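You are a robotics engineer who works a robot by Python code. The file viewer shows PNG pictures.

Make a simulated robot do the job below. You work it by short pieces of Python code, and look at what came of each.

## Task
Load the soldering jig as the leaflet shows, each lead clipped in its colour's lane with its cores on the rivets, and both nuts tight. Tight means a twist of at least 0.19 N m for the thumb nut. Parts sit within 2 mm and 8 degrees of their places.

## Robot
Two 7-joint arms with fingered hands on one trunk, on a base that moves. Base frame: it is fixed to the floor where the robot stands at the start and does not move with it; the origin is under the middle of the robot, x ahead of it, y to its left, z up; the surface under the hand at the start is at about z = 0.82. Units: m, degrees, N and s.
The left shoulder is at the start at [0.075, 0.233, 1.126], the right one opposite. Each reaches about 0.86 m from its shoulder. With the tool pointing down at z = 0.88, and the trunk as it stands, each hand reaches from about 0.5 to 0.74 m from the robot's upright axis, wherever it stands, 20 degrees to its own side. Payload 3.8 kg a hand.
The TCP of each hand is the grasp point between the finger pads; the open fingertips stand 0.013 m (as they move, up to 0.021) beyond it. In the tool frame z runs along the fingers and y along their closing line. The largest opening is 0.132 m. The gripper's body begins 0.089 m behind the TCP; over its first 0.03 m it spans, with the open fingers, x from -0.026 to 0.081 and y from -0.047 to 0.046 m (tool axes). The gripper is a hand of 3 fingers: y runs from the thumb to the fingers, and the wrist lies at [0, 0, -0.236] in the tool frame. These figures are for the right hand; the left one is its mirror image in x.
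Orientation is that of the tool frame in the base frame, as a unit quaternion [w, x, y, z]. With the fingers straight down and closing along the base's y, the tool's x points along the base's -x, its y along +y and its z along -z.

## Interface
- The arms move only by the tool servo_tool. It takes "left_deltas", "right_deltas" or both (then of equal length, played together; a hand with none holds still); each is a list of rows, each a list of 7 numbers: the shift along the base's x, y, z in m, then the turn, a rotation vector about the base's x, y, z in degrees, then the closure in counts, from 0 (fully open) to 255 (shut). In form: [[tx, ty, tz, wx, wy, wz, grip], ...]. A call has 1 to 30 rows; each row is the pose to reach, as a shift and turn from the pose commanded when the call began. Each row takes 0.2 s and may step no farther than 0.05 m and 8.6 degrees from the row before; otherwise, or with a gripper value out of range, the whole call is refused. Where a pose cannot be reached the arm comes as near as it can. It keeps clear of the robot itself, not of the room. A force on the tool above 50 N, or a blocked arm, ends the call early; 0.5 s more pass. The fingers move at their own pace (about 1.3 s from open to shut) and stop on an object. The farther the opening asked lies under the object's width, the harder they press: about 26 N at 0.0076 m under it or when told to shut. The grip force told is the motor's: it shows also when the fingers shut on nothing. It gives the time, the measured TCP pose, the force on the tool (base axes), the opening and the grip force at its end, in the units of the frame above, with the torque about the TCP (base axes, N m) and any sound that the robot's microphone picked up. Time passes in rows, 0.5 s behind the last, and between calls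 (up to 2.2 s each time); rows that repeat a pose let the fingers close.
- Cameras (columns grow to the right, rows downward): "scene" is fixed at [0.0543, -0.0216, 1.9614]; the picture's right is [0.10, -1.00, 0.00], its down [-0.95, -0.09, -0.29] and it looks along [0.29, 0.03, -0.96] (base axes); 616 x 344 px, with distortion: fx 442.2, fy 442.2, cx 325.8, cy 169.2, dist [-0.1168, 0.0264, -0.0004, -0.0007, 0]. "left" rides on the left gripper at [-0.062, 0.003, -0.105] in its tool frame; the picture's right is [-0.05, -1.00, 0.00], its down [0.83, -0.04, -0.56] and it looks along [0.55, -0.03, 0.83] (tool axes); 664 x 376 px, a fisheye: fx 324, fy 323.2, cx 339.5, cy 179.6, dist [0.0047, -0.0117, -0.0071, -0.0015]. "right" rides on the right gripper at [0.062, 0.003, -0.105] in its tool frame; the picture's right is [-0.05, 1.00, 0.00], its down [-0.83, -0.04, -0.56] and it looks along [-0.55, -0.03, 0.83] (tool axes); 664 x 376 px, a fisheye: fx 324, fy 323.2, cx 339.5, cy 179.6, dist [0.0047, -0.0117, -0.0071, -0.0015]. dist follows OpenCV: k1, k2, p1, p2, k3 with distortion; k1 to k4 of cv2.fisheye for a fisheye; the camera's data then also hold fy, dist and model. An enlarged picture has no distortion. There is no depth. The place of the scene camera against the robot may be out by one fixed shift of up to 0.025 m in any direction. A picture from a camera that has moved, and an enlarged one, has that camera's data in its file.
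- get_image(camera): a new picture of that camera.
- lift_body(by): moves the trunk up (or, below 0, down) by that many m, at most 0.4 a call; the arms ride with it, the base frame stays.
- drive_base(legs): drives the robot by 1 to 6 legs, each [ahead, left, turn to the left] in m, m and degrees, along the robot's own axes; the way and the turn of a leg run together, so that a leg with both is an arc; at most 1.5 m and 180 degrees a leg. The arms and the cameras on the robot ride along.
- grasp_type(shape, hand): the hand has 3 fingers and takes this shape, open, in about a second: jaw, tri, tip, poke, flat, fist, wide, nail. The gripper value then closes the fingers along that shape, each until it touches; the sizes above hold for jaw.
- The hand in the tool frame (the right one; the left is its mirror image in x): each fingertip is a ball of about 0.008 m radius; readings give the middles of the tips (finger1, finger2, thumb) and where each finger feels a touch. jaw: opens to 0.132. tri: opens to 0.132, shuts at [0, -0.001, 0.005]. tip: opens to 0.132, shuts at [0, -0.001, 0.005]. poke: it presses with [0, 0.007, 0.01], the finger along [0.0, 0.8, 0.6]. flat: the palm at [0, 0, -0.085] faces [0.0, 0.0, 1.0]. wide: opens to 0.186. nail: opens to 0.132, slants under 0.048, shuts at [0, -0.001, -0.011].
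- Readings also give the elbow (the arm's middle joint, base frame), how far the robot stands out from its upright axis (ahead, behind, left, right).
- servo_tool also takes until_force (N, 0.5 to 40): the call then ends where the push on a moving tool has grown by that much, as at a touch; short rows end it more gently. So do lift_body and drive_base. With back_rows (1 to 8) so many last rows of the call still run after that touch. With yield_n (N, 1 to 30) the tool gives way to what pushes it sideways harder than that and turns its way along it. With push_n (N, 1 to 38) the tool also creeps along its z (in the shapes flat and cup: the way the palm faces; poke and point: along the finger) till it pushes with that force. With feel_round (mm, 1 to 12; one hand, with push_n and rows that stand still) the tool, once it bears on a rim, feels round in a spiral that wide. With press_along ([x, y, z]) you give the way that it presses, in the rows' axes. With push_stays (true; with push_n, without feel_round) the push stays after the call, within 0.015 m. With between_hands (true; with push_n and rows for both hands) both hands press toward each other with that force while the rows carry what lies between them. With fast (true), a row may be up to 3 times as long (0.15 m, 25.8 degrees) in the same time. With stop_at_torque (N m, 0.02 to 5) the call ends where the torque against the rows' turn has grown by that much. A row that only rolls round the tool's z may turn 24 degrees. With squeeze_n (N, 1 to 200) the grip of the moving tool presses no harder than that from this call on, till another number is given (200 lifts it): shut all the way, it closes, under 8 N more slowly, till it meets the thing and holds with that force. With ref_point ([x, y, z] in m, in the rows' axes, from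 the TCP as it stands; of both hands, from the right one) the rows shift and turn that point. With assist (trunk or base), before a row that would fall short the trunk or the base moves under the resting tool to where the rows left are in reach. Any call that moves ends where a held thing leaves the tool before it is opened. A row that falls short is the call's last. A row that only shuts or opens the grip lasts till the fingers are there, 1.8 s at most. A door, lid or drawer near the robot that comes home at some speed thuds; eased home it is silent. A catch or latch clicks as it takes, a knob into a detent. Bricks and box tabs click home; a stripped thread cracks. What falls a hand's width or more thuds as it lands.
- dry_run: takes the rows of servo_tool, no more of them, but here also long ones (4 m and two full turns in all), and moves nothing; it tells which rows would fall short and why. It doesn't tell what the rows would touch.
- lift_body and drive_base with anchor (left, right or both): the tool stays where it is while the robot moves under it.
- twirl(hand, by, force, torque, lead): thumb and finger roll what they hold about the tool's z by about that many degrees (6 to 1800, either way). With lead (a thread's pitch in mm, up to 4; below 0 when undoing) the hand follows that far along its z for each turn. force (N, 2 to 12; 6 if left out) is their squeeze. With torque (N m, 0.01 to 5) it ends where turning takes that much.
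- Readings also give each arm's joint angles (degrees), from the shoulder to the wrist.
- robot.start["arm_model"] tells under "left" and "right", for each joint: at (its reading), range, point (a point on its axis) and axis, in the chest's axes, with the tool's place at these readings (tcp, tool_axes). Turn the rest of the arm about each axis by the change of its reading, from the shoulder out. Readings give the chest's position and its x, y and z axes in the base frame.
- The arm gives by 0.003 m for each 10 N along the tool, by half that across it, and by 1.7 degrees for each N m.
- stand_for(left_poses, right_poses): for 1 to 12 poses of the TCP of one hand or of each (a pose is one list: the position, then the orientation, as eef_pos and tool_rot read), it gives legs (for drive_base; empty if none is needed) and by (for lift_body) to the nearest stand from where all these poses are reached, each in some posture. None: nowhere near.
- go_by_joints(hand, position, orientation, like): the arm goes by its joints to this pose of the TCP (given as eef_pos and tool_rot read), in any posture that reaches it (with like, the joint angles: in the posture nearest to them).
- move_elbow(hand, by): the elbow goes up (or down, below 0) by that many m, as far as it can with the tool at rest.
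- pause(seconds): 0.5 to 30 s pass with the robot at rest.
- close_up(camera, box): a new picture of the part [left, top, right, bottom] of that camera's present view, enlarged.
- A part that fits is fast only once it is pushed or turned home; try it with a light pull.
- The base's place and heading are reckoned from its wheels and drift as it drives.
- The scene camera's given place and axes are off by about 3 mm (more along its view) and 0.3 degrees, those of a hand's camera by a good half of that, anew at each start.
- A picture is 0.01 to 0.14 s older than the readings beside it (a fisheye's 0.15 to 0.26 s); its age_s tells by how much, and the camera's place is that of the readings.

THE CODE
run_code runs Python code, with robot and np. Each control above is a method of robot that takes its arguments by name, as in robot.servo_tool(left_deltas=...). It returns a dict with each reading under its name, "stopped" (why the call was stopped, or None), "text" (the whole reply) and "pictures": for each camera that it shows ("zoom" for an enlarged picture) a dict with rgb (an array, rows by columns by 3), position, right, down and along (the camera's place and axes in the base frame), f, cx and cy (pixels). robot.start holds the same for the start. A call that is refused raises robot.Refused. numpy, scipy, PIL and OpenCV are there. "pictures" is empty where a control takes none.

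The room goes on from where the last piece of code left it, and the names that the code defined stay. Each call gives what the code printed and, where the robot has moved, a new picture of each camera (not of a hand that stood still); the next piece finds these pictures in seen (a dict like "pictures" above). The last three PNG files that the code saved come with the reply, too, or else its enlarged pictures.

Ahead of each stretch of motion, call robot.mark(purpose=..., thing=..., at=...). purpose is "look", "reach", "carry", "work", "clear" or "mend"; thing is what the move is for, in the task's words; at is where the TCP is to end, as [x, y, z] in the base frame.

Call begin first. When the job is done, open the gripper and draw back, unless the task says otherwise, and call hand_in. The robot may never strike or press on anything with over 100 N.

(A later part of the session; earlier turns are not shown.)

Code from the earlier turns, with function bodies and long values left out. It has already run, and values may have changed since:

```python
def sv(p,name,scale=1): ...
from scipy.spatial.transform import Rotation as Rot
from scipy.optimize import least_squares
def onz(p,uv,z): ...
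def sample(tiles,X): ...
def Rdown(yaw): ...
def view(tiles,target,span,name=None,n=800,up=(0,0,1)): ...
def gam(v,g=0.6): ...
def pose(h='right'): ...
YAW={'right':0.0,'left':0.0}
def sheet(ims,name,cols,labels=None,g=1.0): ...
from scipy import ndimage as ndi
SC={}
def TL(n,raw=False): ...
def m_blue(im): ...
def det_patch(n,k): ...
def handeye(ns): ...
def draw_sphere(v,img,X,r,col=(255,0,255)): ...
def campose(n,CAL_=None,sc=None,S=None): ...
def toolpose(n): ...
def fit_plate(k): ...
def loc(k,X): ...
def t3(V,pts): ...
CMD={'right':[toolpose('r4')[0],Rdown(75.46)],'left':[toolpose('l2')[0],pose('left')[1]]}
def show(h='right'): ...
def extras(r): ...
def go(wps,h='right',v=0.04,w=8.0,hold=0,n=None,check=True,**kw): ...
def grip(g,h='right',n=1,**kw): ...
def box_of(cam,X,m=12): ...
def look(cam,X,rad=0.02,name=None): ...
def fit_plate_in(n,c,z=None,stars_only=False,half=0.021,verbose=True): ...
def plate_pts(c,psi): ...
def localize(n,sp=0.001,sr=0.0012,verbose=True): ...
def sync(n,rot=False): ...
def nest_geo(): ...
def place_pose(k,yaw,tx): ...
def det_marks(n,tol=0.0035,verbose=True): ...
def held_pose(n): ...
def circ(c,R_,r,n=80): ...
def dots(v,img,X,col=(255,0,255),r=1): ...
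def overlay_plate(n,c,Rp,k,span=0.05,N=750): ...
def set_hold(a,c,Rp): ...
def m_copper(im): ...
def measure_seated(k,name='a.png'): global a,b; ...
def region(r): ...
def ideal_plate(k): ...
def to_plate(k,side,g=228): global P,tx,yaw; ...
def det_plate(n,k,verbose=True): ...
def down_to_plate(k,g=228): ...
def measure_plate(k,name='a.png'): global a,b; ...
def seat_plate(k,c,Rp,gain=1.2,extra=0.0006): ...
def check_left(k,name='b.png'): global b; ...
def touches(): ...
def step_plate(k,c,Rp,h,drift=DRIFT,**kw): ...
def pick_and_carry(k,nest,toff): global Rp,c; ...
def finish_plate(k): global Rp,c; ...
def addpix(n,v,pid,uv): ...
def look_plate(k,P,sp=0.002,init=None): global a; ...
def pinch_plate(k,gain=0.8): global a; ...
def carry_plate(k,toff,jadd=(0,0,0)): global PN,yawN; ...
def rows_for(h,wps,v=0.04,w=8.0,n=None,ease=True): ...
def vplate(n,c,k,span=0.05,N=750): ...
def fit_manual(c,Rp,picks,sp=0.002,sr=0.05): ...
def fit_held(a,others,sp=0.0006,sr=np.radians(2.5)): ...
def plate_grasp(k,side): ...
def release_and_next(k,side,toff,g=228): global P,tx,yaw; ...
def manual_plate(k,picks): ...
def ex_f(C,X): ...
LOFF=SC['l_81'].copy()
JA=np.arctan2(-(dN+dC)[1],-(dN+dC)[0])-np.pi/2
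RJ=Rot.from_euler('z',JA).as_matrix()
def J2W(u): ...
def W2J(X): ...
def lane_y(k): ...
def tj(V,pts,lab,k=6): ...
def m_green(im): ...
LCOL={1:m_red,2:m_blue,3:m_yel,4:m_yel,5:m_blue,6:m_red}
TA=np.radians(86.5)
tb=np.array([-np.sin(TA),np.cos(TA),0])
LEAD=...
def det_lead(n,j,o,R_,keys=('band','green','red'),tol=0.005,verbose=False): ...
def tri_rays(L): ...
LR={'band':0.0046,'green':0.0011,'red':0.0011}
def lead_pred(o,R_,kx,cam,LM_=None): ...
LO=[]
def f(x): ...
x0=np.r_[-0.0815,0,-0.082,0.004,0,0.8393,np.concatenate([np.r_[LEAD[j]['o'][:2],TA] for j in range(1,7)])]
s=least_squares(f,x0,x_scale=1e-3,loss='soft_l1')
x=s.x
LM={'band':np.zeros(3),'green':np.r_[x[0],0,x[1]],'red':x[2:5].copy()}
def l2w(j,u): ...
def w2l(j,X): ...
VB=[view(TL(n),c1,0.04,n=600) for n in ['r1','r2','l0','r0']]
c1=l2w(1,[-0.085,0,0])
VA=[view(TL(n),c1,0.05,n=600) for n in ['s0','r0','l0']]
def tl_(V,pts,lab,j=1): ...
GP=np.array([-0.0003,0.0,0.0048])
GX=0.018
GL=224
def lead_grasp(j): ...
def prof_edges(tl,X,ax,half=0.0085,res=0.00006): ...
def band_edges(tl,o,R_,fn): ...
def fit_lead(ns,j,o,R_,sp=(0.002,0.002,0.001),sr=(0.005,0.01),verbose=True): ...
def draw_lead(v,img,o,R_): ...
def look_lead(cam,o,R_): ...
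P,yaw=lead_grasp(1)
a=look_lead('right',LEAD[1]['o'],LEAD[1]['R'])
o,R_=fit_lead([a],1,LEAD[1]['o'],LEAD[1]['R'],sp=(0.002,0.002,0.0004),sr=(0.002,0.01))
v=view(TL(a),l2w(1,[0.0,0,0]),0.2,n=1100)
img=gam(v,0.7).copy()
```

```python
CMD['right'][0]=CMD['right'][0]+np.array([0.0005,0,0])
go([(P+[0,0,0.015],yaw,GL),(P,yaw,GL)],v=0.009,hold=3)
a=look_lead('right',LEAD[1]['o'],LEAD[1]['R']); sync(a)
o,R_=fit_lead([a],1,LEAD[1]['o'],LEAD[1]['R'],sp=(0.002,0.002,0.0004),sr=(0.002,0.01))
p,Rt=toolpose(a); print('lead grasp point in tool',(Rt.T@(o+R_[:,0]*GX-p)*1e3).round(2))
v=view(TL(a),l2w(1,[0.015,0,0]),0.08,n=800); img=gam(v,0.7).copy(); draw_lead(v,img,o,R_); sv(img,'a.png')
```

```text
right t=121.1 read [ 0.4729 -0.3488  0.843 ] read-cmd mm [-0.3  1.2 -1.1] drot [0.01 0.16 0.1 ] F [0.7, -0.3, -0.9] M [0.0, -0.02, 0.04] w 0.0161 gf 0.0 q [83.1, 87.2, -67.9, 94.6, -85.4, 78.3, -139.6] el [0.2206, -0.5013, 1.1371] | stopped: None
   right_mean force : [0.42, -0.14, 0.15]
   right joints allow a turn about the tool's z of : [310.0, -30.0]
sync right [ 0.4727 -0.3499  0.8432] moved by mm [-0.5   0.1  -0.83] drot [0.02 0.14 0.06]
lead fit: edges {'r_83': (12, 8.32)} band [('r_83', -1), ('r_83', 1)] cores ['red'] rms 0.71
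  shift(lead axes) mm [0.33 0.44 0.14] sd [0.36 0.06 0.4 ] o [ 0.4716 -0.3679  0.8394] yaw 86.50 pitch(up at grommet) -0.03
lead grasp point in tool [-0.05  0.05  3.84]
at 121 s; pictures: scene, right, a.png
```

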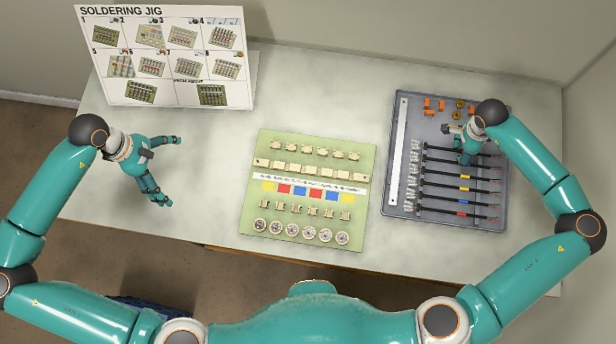

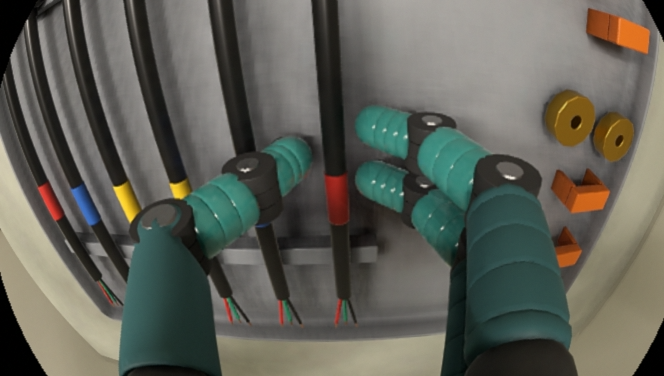

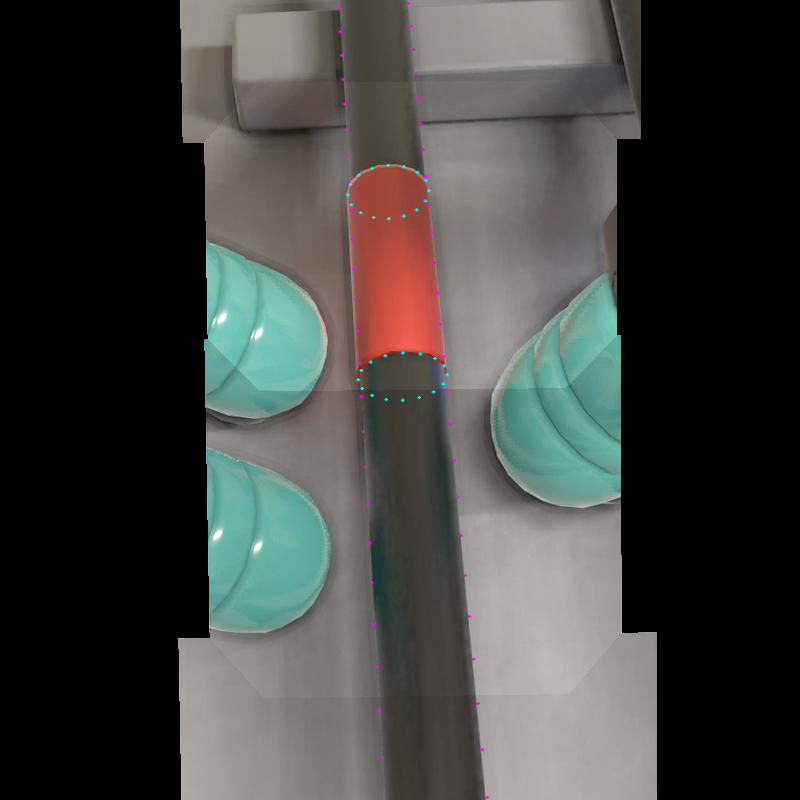

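```python
import inspect
from PIL import Image
ims=[]
for c in ['scene','right','left']:
    r=robot.get_image(camera=c); p=r['pictures'][c]; ims.append(p['rgb'])
Image.fromarray(ims[0]).resize((1232,688),Image.LANCZOS).save('a.png')
Image.fromarray(ims[1]).resize((1328,752),Image.LANCZOS).save('b.png')
Image.fromarray(ims[2]).resize((1328,752),Image.LANCZOS).save('c.png')
print(r['text'][:1500])
```

```text
taken
at 121 s; pictures: a.png, b.png, c.png
```

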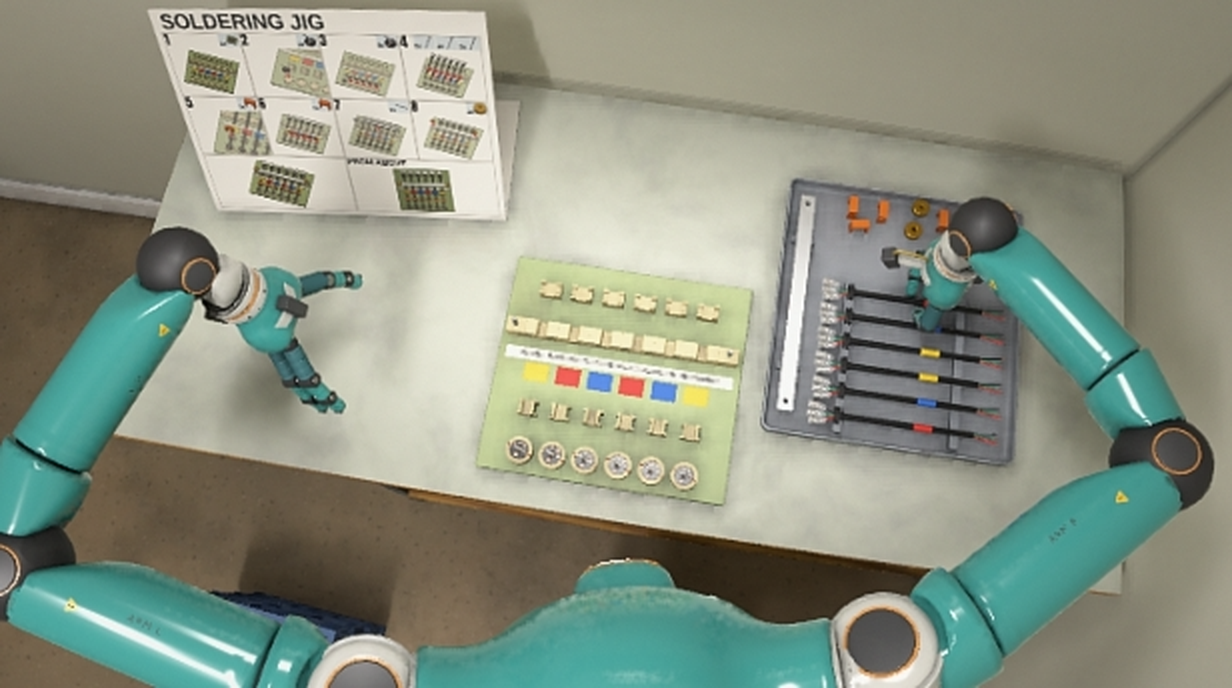

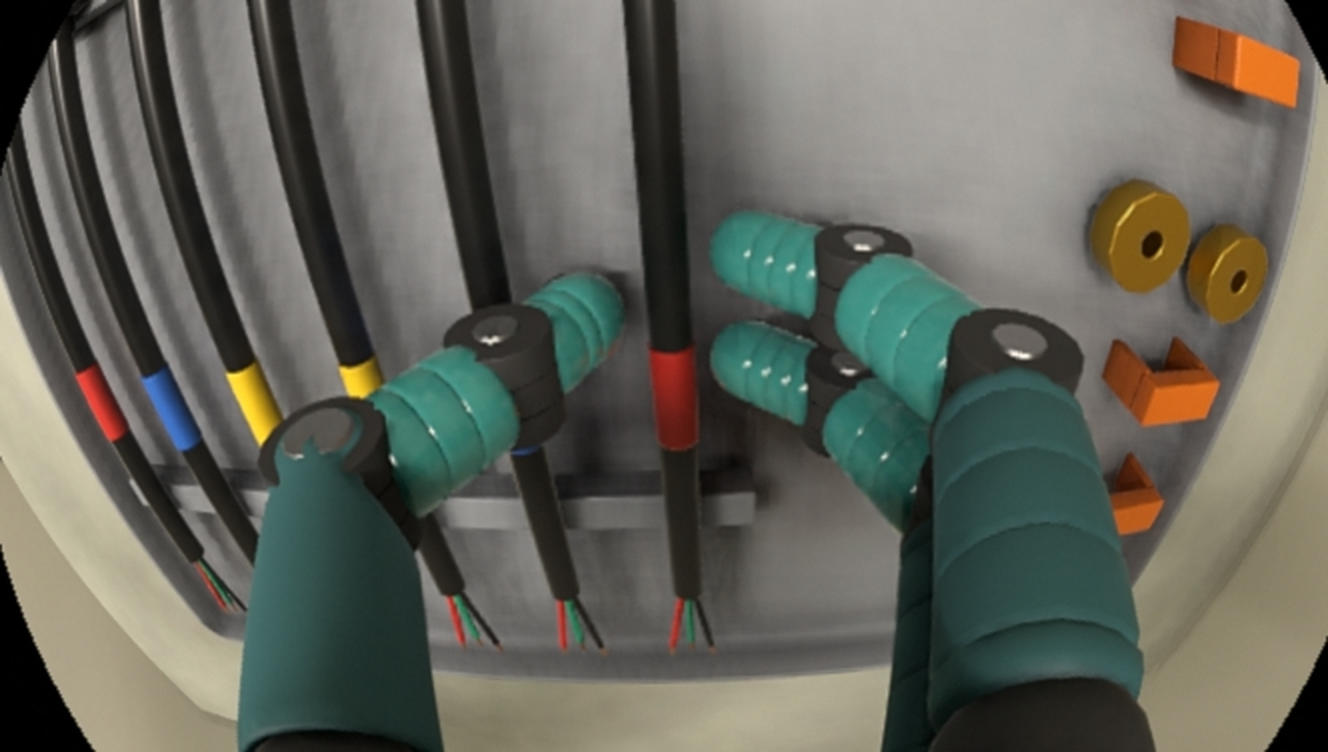

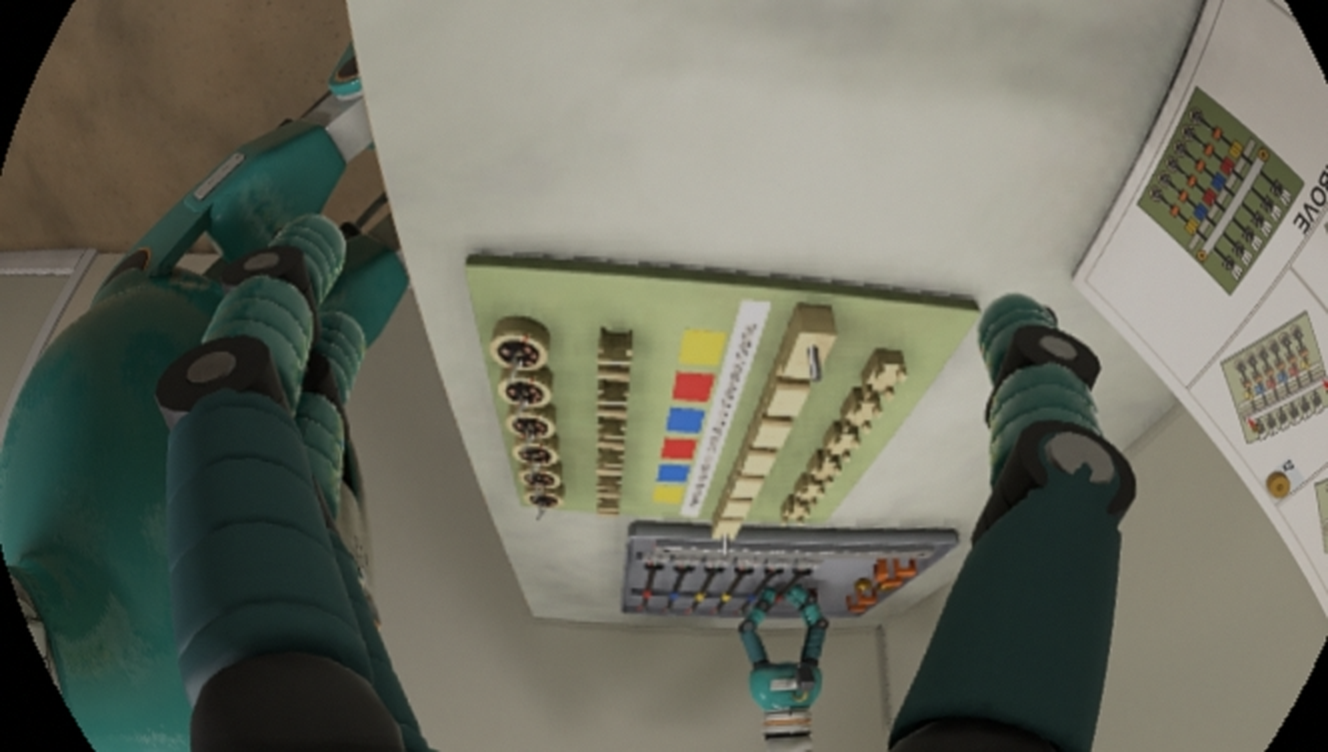

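```python
robot.mark(purpose='reach',thing='red lead',at=[float(x) for x in CMD['right'][0]])
r=grip(255,squeeze_n=12)
print(r['text'][:1800])
a=look_lead('right',o,R_); 
o1,R1=fit_lead([a],1,o,R_)
p,Rt=toolpose(a); print('lead grasp pt in tool',(Rt.T@(o1+R1[:,0]*GX-p)*1e3).round(2))
```

```text
right t=122.5 read [ 0.4728 -0.3489  0.843 ] read-cmd mm [ 0.1  1.  -0.2] drot [0.01 0.16 0.1 ] F [0.4, -0.3, -0.1] M [-0.01, 0.03, 0.0] w 0.005 gf 12.2 q [83.1, 87.2, -67.9, 94.6, -85.4, 78.3, -139.6] el [0.2227, -0.5004, 1.139] | stopped: None
   right_mean force : [0.28, -0.06, 0.35]
   right_touch : [[0.0104, 0.0042, 0.005], [-0.0124, 0.0031, 0.0046], [-0.0004, -0.0042, 0.0041]]
   right joints allow a turn about the tool's z of : [310.0, -30.0]
   tips [[0.0117, 0.0086, 0.005], [-0.0118, 0.0094, 0.0052], [-0.0008, -0.0115, 0.0043]]
time_s: 122.5
left_eef_pos: [0.3103, 0.3549, 0.9844]
left_tool_rot: [-0.123, -0.694, 0.698, -0.122]
left_force: [0.2, 0.0, -0.5]
left_mean force: [-0.13, -0.23, 0.15]
left_moment: [-0.01, -0.03, -0.01]
left_grip_width: 0.1323
left_grasp_force: 0.1
left_shape: jaw
left_fingertips: [[-0.0116, 0.0741, 0.0045], [0.0118, 0.0734, 0.0055], [0.0, -0.0748, 0.0043]]
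left_joint angles: [105.2, 96.1, -75.8, 103.3, -57.0, 82.4, 20.9]
left_elbow: [0.0261, 0.5204, 1.2008]
right_eef_pos: [0.4728, -0.3489, 0.843]
right_tool_rot: [-0.001, 0.729, 0.684, 0.001]
right_force: [0.4, -0.3, -0.1]
right_mean force: [0.28, -0.06, 0.35]
right_moment: [-0.01, 0.03, 0.0]
right_grip_width: 0.005
right_grasp_force: 12.2
right_shape: tip
right_fingertips: [[0.0117, 0.0086, 0.005], [-0.0118, 0.0094, 0.0052], [-0.0008, -0.0115, 0.0043]]
right_touch: [[0.0104, 0.0042, 0.005], [-0.0124, 0.0031, 0.0046], [-0.0004, -0.0042, 0.0041]]
right_joint angles: [83.1, 87.2, -67.9, 94.6, -85.4, 78.3, -139.6]
right_elbow: [0.2227, -0.5004, 1.139]
right joints allow a turn about the tool's z of: [310.0, -30.0]
trunk travel left (down, up): [-0.412, 0.07]
robot x, y, heading: [-0.085, -0.0276, 9.5]
stands out: [0.558, 0.28, 0.597, 0.59]
chest position: [-0.0589, -0.0213, 1.1126]
chest axes: [[0.9133, 0.1479, -0.3796], [-0.1599, 0.9871, 0.0], [0.3747, 0.0607, 0.9252]]
lead fit: edges {'r_84': (13, 8.43)} band [('r_84', -1), ('r_84', 1)] cores ['red'] rms 1.04
  shift(lead axes) mm [0.03 0.79 0.26] sd [0.58 0.08 0.72] o [ 0.4708 -0.3678  0.8396] yaw 87.06 pitch(up at grommet) -0.09
lead grasp pt in tool [ 0.09 -0.87  3.61]
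at 123 s; pictures: scene, right, 938_zoom.png, 939_zoom.png, 940_zoom.png
```

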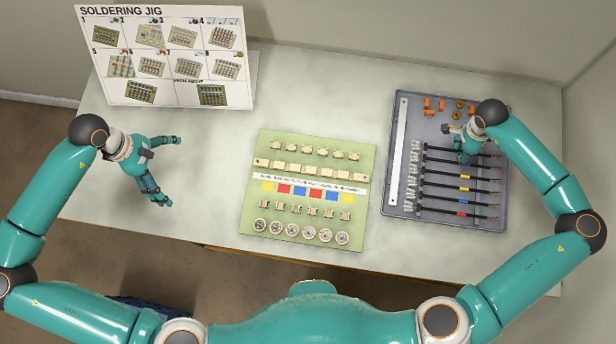

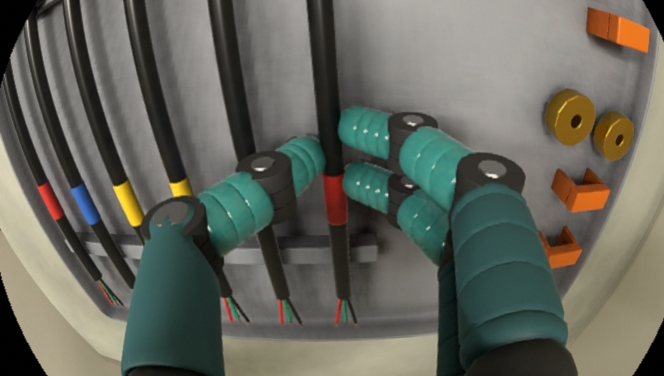

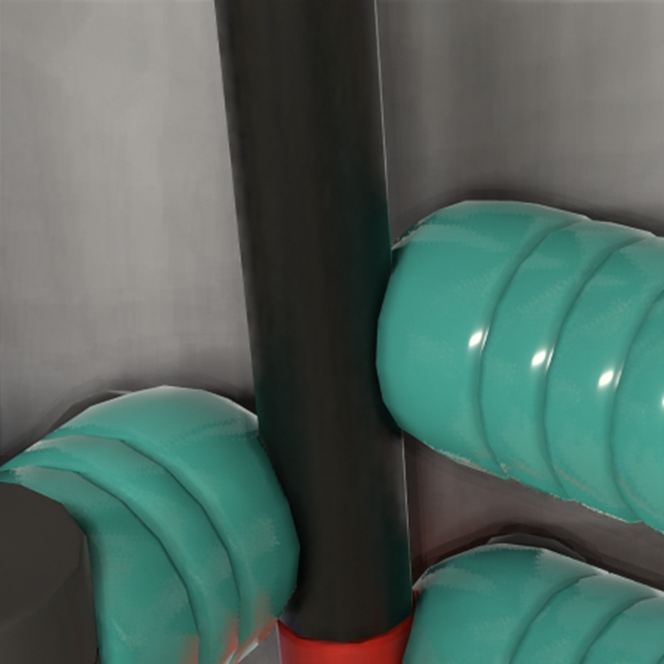

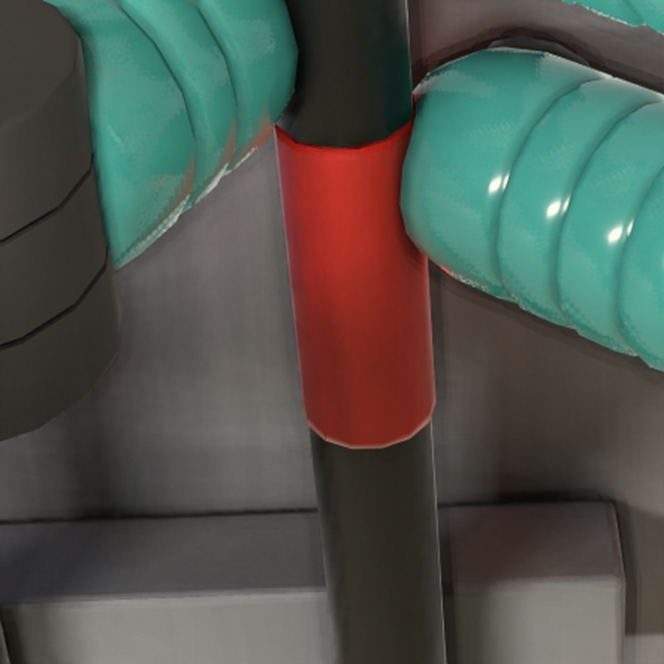

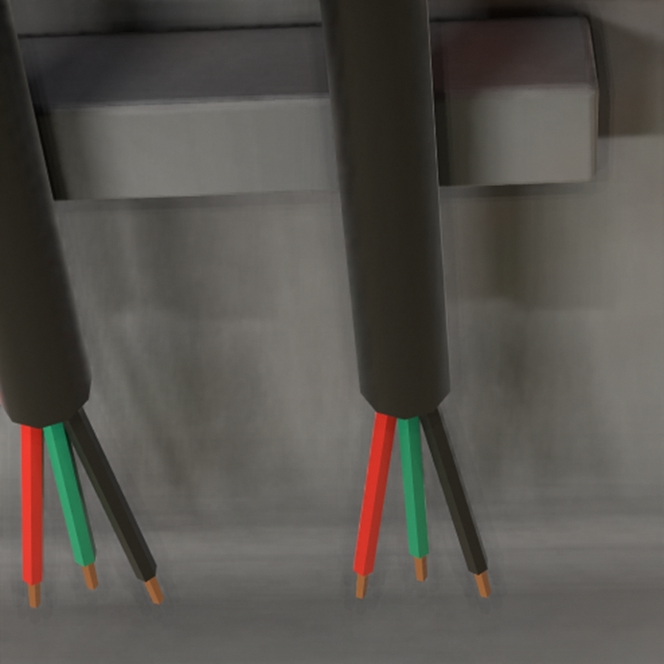

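```python
def lane_pose(k,dz=0.0):
    return J2W([0,lane_y(k),0.0163+dz]),RJ.copy()
oT,RT=lane_pose(4); print(oT,RT,JA)
Ptar=oT+RT[:,0]*GX+np.array([0,0,0.0036])
robot.mark(purpose='carry',thing='red lead',at=[float(x) for x in Ptar])
p0=CMD['right'][0].copy()
r=go([(p0+[0,0,0.012],266.45,255),(p0+[0,0,0.05],266.45,255)],v=0.02,hold=2)
print(r.get('right_touch'))
a=look_lead('right',o1+[0,0,0.05],R1)
o2,R2=fit_lead([a],1,o1+[0,0,0.05],R1)
p,Rt=toolpose(a); print('lead grasp pt in tool',(Rt.T@(o2+R2[:,0]*GX-p)*1e3).round(2))
b=look_lead('left',o2,R2); SC[b]=LOFF.copy()
v=view(TL(b),o2,0.26,n=900); sv(v,'a.png')
v=view(TL(a),o2-R2[:,0]*0.02,0.22,n=900,up=(1,0,0)); img=v['rgb'].copy(); draw_lead(v,img,o2,R2); sv(img,'b.png')
```

```text
[0.3248 0.0221 0.8491] [[ 0.998   0.0625  0.    ]
 [-0.0625  0.998  -0.    ]
 [-0.      0.      1.    ]] -0.06249170302798013
right t=123.9 read [ 0.4746 -0.3509  0.8931] read-cmd mm [ 1.9 -1.  -0.1] drot [0.01 0.16 0.1 ] F [-0.9, 1.0, 0.1] M [-0.02, -0.01, -0.01] w 0.0054 gf 12.4 q [87.8, 88.9, -67.0, 94.4, -82.6, 83.8, -140.3] el [0.2171, -0.5065, 1.1567] | stopped: None
   right_mean force : [-0.09, 0.4, -0.23]
   right_touch : [[0.0122, 0.0036, 0.0049], [-0.0119, 0.0028, 0.0051], [-0.0001, -0.0043, 0.0033]]
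   right joints allow a turn about the tool's z of : [310.0, -30.0]
[[0.0122, 0.0036, 0.0049], [-0.0119, 0.0028, 0.0051], [-0.0001, -0.0043, 0.0033]]
lead fit: edges {'r_85': (11, 8.33)} band [('r_85', -1), ('r_85', 1)] cores [] rms 0.45
  shift(lead axes) mm [-1.79 -1.7  -0.02] sd [0.66 0.07 0.84] o [ 0.4725 -0.3697  0.8896] yaw 86.28 pitch(up at grommet) -0.06
lead grasp pt in tool [ 0.19 -1.01  3.65]
at 124 s; pictures: scene, right, a.png, b.png
```

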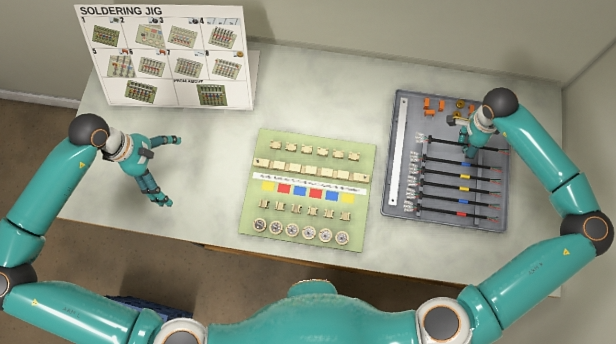

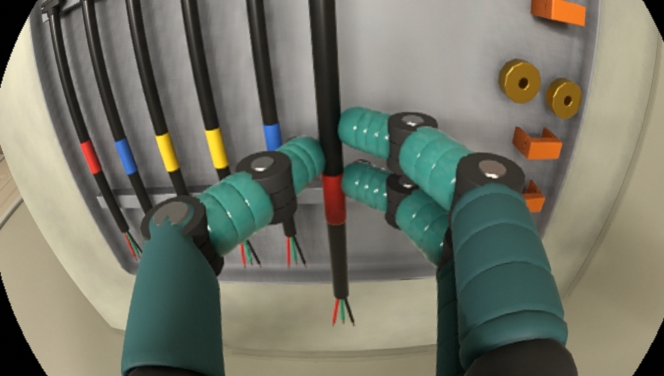

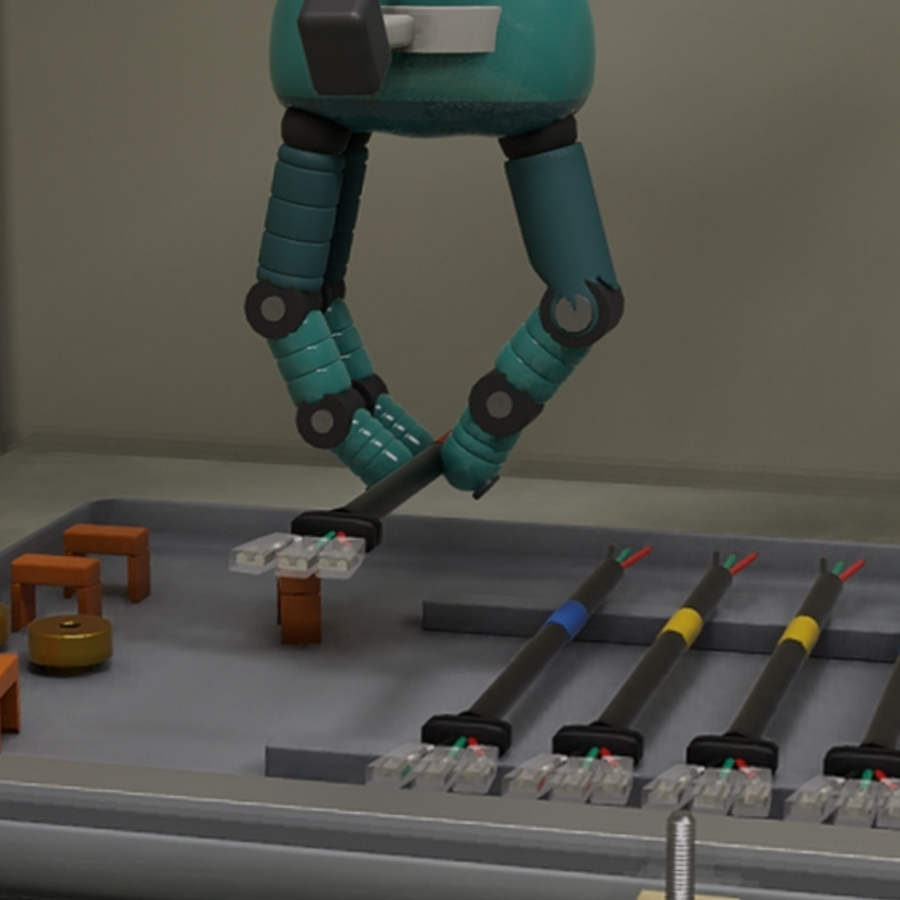

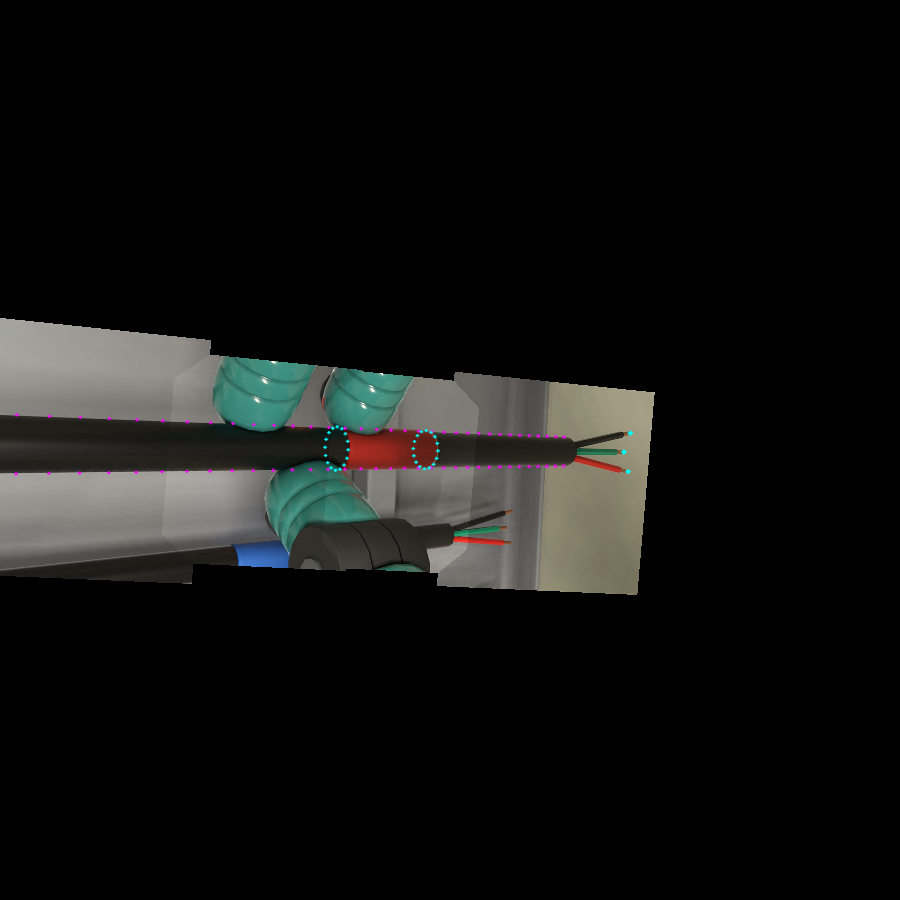

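```python
def in_tool(n,o,R_):
    p,Rt=toolpose(n); return Rt.T@(o-p),Rt.T@R_
def tcp_for(oL,RL,oT,RT):
    """TCP pose that brings the held lead (oL,RL in tool) to oT with RT's heading; tool kept vertical"""
    ax=Rdown(0).apply(RL[:,0]); yaw=np.degrees(np.arctan2(RT[1,0],RT[0,0])-np.arctan2(ax[1],ax[0]))%360
    return oT-Rdown(yaw).apply(oL),yaw
oL,RL=in_tool(a,o2,R2); print(oL*1e3,RL)
Ph,yh=tcp_for(oL,RL,*lane_pose(4,0.020)); print(Ph,yh)
r=go([(np.array([0.41,-0.17,0.906]),222,255),(np.array([Ph[0]+0.008,Ph[1]-0.03,0.897]),yh+4,255),(Ph,yh,255)],hold=4)
def meas_lead(j,oL,RL,left=True,loc=True):
    p,Rt=pose('right'); o=p+Rt.apply(oL); R_=Rt.as_matrix()@RL
    a=look('right',np.r_[o+np.outer([-0.11,-0.05,0,0.05,0.075],R_[:,0]),[J2W([x,W2J(o)[1]+dy,0.005]) for x in (-0.12,0.0) for dy in (-0.05,0.05)]],0.013)
    if loc: det_marks(a); localize(a)
    ns=[a]
    if left:
        b=look('left',np.r_[o+np.outer([-0.11,0,0.14],R_[:,0]),[J2W([x,y,0.01]) for x in (-0.11,0.0) for y in (0.105,-0.06)]],0.016); SC[b]=LOFF.copy()
        if loc: det_marks(b); localize(b)
        ns.append(b)
    o,R_=fit_lead(ns,j,o,R_)
    u=W2J(o); print('lead in jig: origin',(u*1e3).round(2),'tips',(W2J(o-R_[:,0]*0.1)*1e3).round(2),'grommet',(W2J(o+R_[:,0]*0.11135)*1e3).round(2))
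    return ns,o,R_
ns,o3,R3=meas_lead(1,oL,RL)
v=view(TL(ns[1]),o3+R3[:,0]*0.015,0.28,n=1000); img=v['rgb'].copy(); draw_lead(v,img,o3,R3); sv(img[300:700],'a.png')
v=view(TL(ns[0]),o3-R3[:,0]*0.03,0.22,n=1000,up=(0,1,0)); img=v['rgb'].copy(); draw_lead(v,img,o3,R3); sv(img,'b.png')
```

```text
[-17.805   -1.0592   3.5765] [[ 1.      0.0025  0.0043]
 [ 0.0025 -1.     -0.001 ]
 [ 0.0043  0.001  -1.    ]]
[0.3426 0.0199 0.8727] 176.56241338198146
right t=127.4 read [0.3426 0.0201 0.8726] read-cmd mm [ 0.   0.2 -0.1] drot [ 0.    0.11 -0.12] F [-0.4, 0.3, -0.1] M [0.03, 0.03, 0.02] w 0.0054 gf 11.8 q [104.6, 42.8, -73.6, 107.3, -91.1, 88.8, 9.5] el [0.3439, -0.278, 1.1161] | stopped: None
   right_mean force : [0.06, 0.15, 0.16]
   right_touch : [[0.0122, 0.0041, 0.0048], [-0.0107, 0.0027, 0.0055], [0.0, -0.005, 0.0036]]
   right joints allow a turn about the tool's z of : [160.0, -180.0]
r_87 [(2, 1, 7.1), (3, 0, 7.0), (3, 1, 7.1), (4, 0, 7.1), (4, 1, 7.2), (5, 0, 7.2), (5, 1, 7.3)]
loc r_87 7 pts [-0.16  0.46 -0.73] [ 0.005 -0.008 -0.01 ] rms 0.27 sd [0.19 0.25 0.23]
l_88 [(1, 0, 7.2), (1, 1, 6.3), (2, 0, 7.3), (3, 0, 7.5), (3, 1, 7.2), (4, 0, 7.8), (4, 1, 7.2), (5, 0, 7.9), (5, 1, 6.8), (6, 0, 8.1), ('C', 1, 778), ('C', 2, 776), ('C', 3, 769), ('C', 4, 783), ('C', 5, 767)]
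loc l_88 15 pts [ 0.09 -0.36  0.03] [-0.009 -0.037  0.014] rms 0.44 sd [0.27 0.21 0.31]
lead fit: edges {'r_87': (14, 8.36), 'l_88': (4, 8.32)} band [('r_87', -1), ('r_87', 1), ('l_88', -1)] cores ['red'] rms 4.45
  shift(lead axes) mm [-0.83 -0.19 -0.61] sd [0.22 0.08 0.15] o [0.324  0.022  0.8684] yaw -3.49 pitch(up at grommet) 0.17
lead in jig: origin [ -0.79 -21.08  35.59] tips [-100.79  -21.24   35.29] grommet [110.56 -20.9   35.93]
at 127 s; pictures: scene, right, a.png, b.png
```

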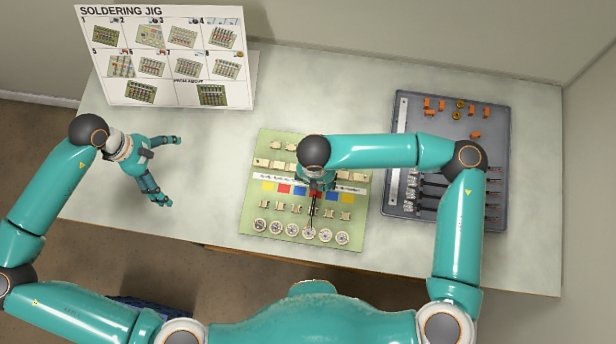

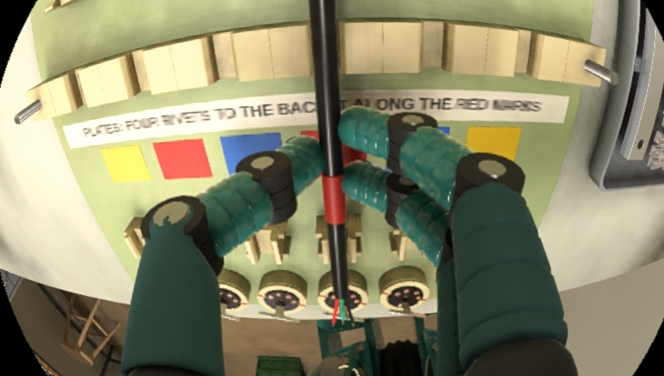

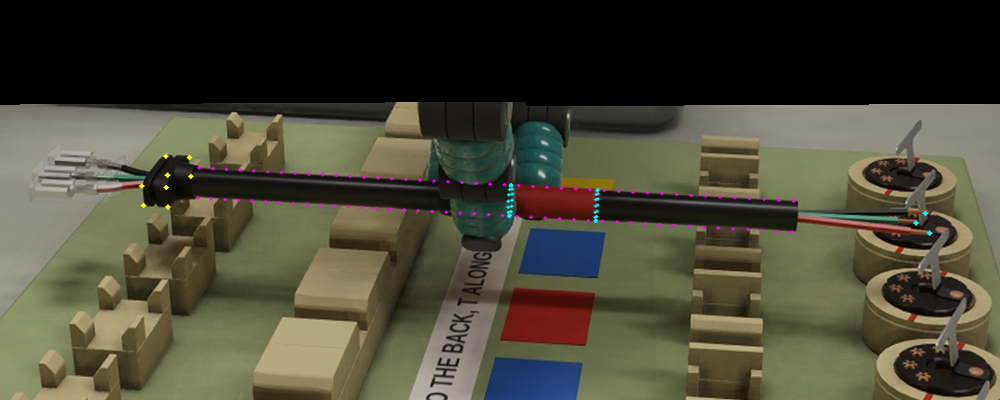

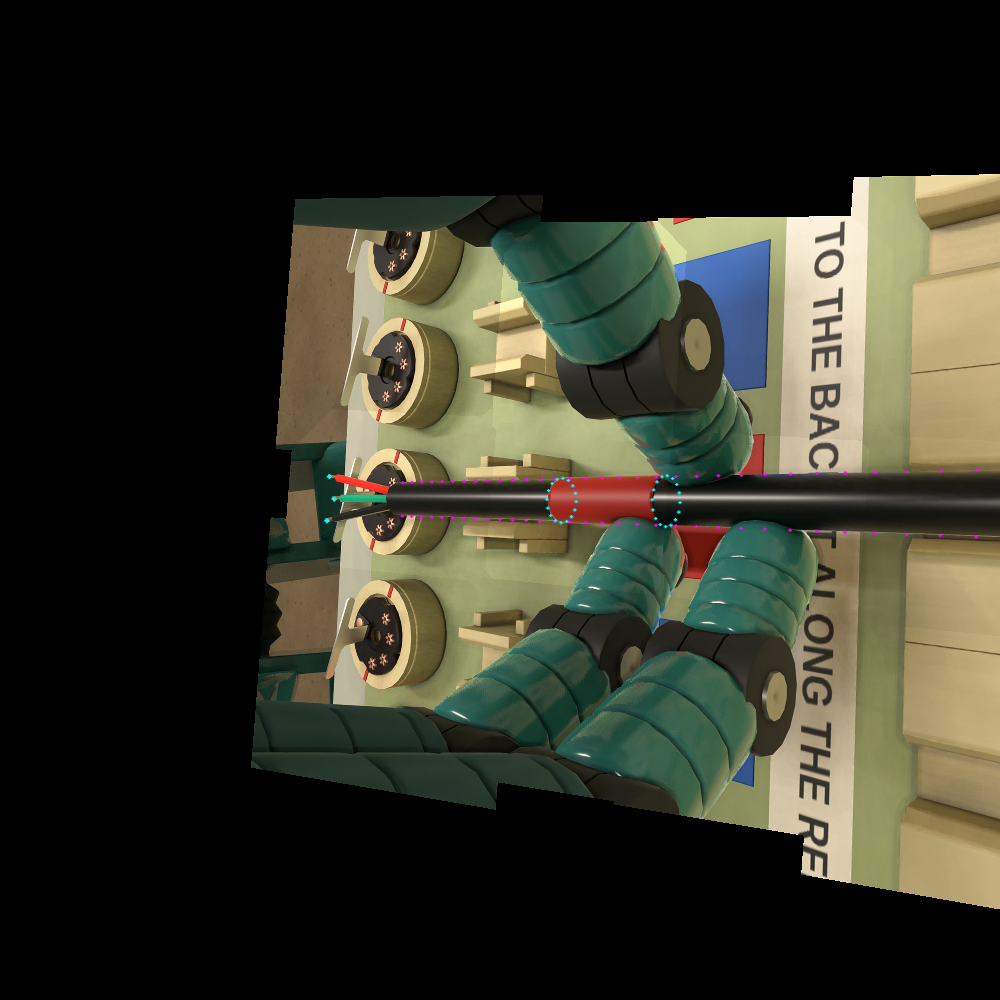

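```python
src=inspect.getsource(fit_lead).replace("if n[0]=='r':","if n[0]=='r' and cores:").replace("verbose=True):","verbose=True,cores=False):")
import linecache
def define(src,tag):
    fn='<def_%s>'%tag; linecache.cache[fn]=(len(src),None,src.splitlines(True),fn); exec(compile(src,fn,'exec'),globals())
define(src,'fit_lead')
o3,R3=fit_lead(ns,1,o3,R3)
def rep(o,R_): print('lead in jig: origin',(W2J(o)*1e3).round(2),'tips',(W2J(o-R_[:,0]*0.1)*1e3).round(2),'grommet',(W2J(o+R_[:,0]*0.11135)*1e3).round(2))
rep(o3,R3)
def draw_holder(v,img,k):
    for x in (0.1063,0.1163):
        dots(v,img,J2W([[x,lane_y(k)+y,z] for y in (-0.011,0.011) for z in np.arange(0.0115,0.036,0.002)]),(0,255,0),1)
v=view(TL(ns[1]),o3+R3[:,0]*0.11-[0,0,0.008],0.07,n=700); img=v['rgb'].copy(); draw_lead(v,img,o3,R3); draw_holder(v,img,4)
v2=view(TL(ns[1]),o3-R3[:,0]*0.09-[0,0,0.008],0.07,n=700); img2=v2['rgb'].copy(); draw_lead(v2,img2,o3,R3)
sheet([img,img2],'a.png',2,g=0.8)
```

```text
lead fit: edges {'r_87': (13, 8.36), 'l_88': (4, 8.07)} band [('r_87', -1), ('r_87', 1), ('l_88', -1)] cores [] rms 4.03
  shift(lead axes) mm [0.09 0.03 0.1 ] sd [0.23 0.07 0.11] o [0.3241 0.0221 0.8685] yaw -3.53 pitch(up at grommet) 0.15
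lead in jig: origin [ -0.7  -21.05  35.69] tips [-100.7   -21.14   35.43] grommet [110.64 -20.94  35.98]
at 127 s; pictures: a.png
```

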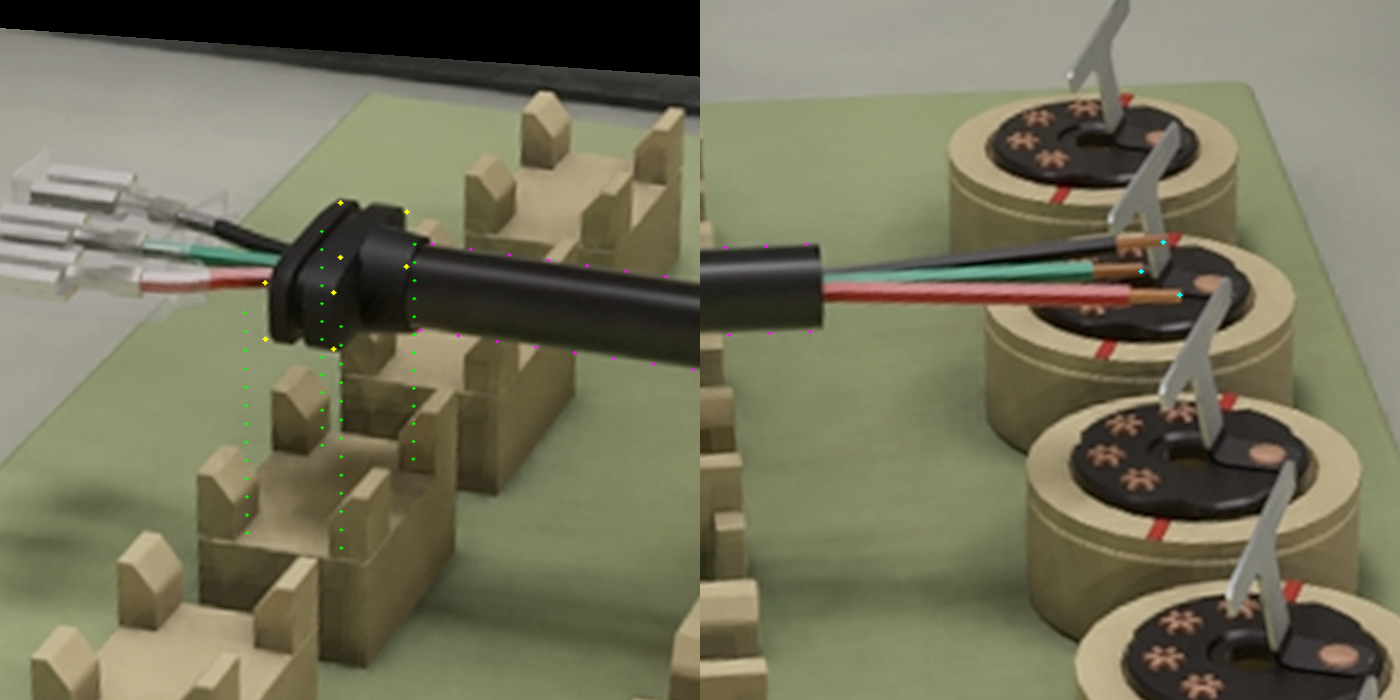

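```python
def lower_lead(k,o,R_,extra=0.0008):
    oT,RT=lane_pose(k); dy=np.degrees(np.arctan2(RT[1,0],RT[0,0])-np.arctan2(R_[1,0],R_[0,0]))
    p=CMD['right'][0]; Rz=Rot.from_euler('z',dy,degrees=True); Pn=oT+Rz.apply(p-o); yn=YAW['right']+dy
    print('shift',((Pn-p)*1e3).round(2),'dyaw %.2f'%dy)
    mid=np.r_[Pn[:2],p[2]-0.006]
    return go([(mid,yn,255),(Pn-[0,0,extra],yn,255)],v=0.003,until_force=2.0,hold=1)
r=lower_lead(4,o3,R3)
ns,o4,R4=meas_lead(1,oL,RL)
def lead_sheet(n,o,R_,k,name='a.png'):
    v=view(TL(n),o+R_[:,0]*0.11,0.06,n=600); img=v['rgb'].copy()
    v2=view(TL(n),o-R_[:,0]*0.09,0.06,n=600); img2=v2['rgb'].copy()
    v3=view(TL(n),o+R_[:,0]*0.055,0.06,n=600); v4=view(TL(n),o-R_[:,0]*0.05,0.06,n=600)
    sheet([img,img2,v3['rgb'],v4['rgb']],name,2,g=0.8)
lead_sheet(ns[1],o4,R4,4)
```

```text
shift [  0.7   -0.03 -19.39] dyaw -0.05
right t=129.6 read [0.3437 0.0197 0.8535] read-cmd mm [ 0.4 -0.2  1. ] drot [ 0.    0.11 -0.17] F [-0.8, -0.4, 1.8] M [-0.02, 0.0, 0.0] w 0.0054 gf 12.3 q [102.9, 42.3, -74.8, 106.8, -93.3, 87.4, 9.2] el [0.343, -0.2789, 1.1065] | stopped: None
   right_touch : [[0.0117, 0.0041, 0.0044], [-0.0115, 0.0034, 0.0048], [-0.0004, -0.0048, 0.0044]]
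   right joints allow a turn about the tool's z of : [160.0, -180.0]
r_89 [(2, 1, 7.2), (3, 0, 7.1), (3, 1, 7.4), (4, 0, 7.3), (4, 1, 7.5), (5, 0, 7.4), (5, 1, 7.1)]
loc r_89 7 pts [-0.17  0.36 -0.76] [ 0.025 -0.014 -0.017] rms 0.47 sd [0.17 0.24 0.22]
l_90 [(1, 0, 7.1), (1, 1, 6.3), (2, 0, 7.3), (3, 0, 7.5), (3, 1, 7.2), (4, 0, 7.8), (4, 1, 6.7), (5, 0, 7.9), (5, 1, 6.6), (6, 0, 8.1), ('C', 1, 780), ('C', 2, 779), ('C', 3, 773), ('C', 4, 796)]
loc l_90 14 pts [ 0.12 -0.46 -0.32] [-0.019  0.019  0.036] rms 0.62 sd [0.28 0.23 0.32]
lead fit: edges {'r_89': (14, 8.39), 'l_90': (2, 8.49)} band [('r_89', -1), ('r_89', 1), ('l_90', -1), ('l_90', 1)] cores [] rms 6.02
  shift(lead axes) mm [-0.96 -0.09 -1.08] sd [0.18 0.07 0.27] o [0.325  0.0218 0.8488] yaw -3.43 pitch(up at grommet) -0.05
lead in jig: origin [  0.21 -21.31  16.03] tips [-99.79 -21.58  16.11] grommet [111.56 -21.01  15.93]
at 130 s; pictures: scene, right, a.png
```

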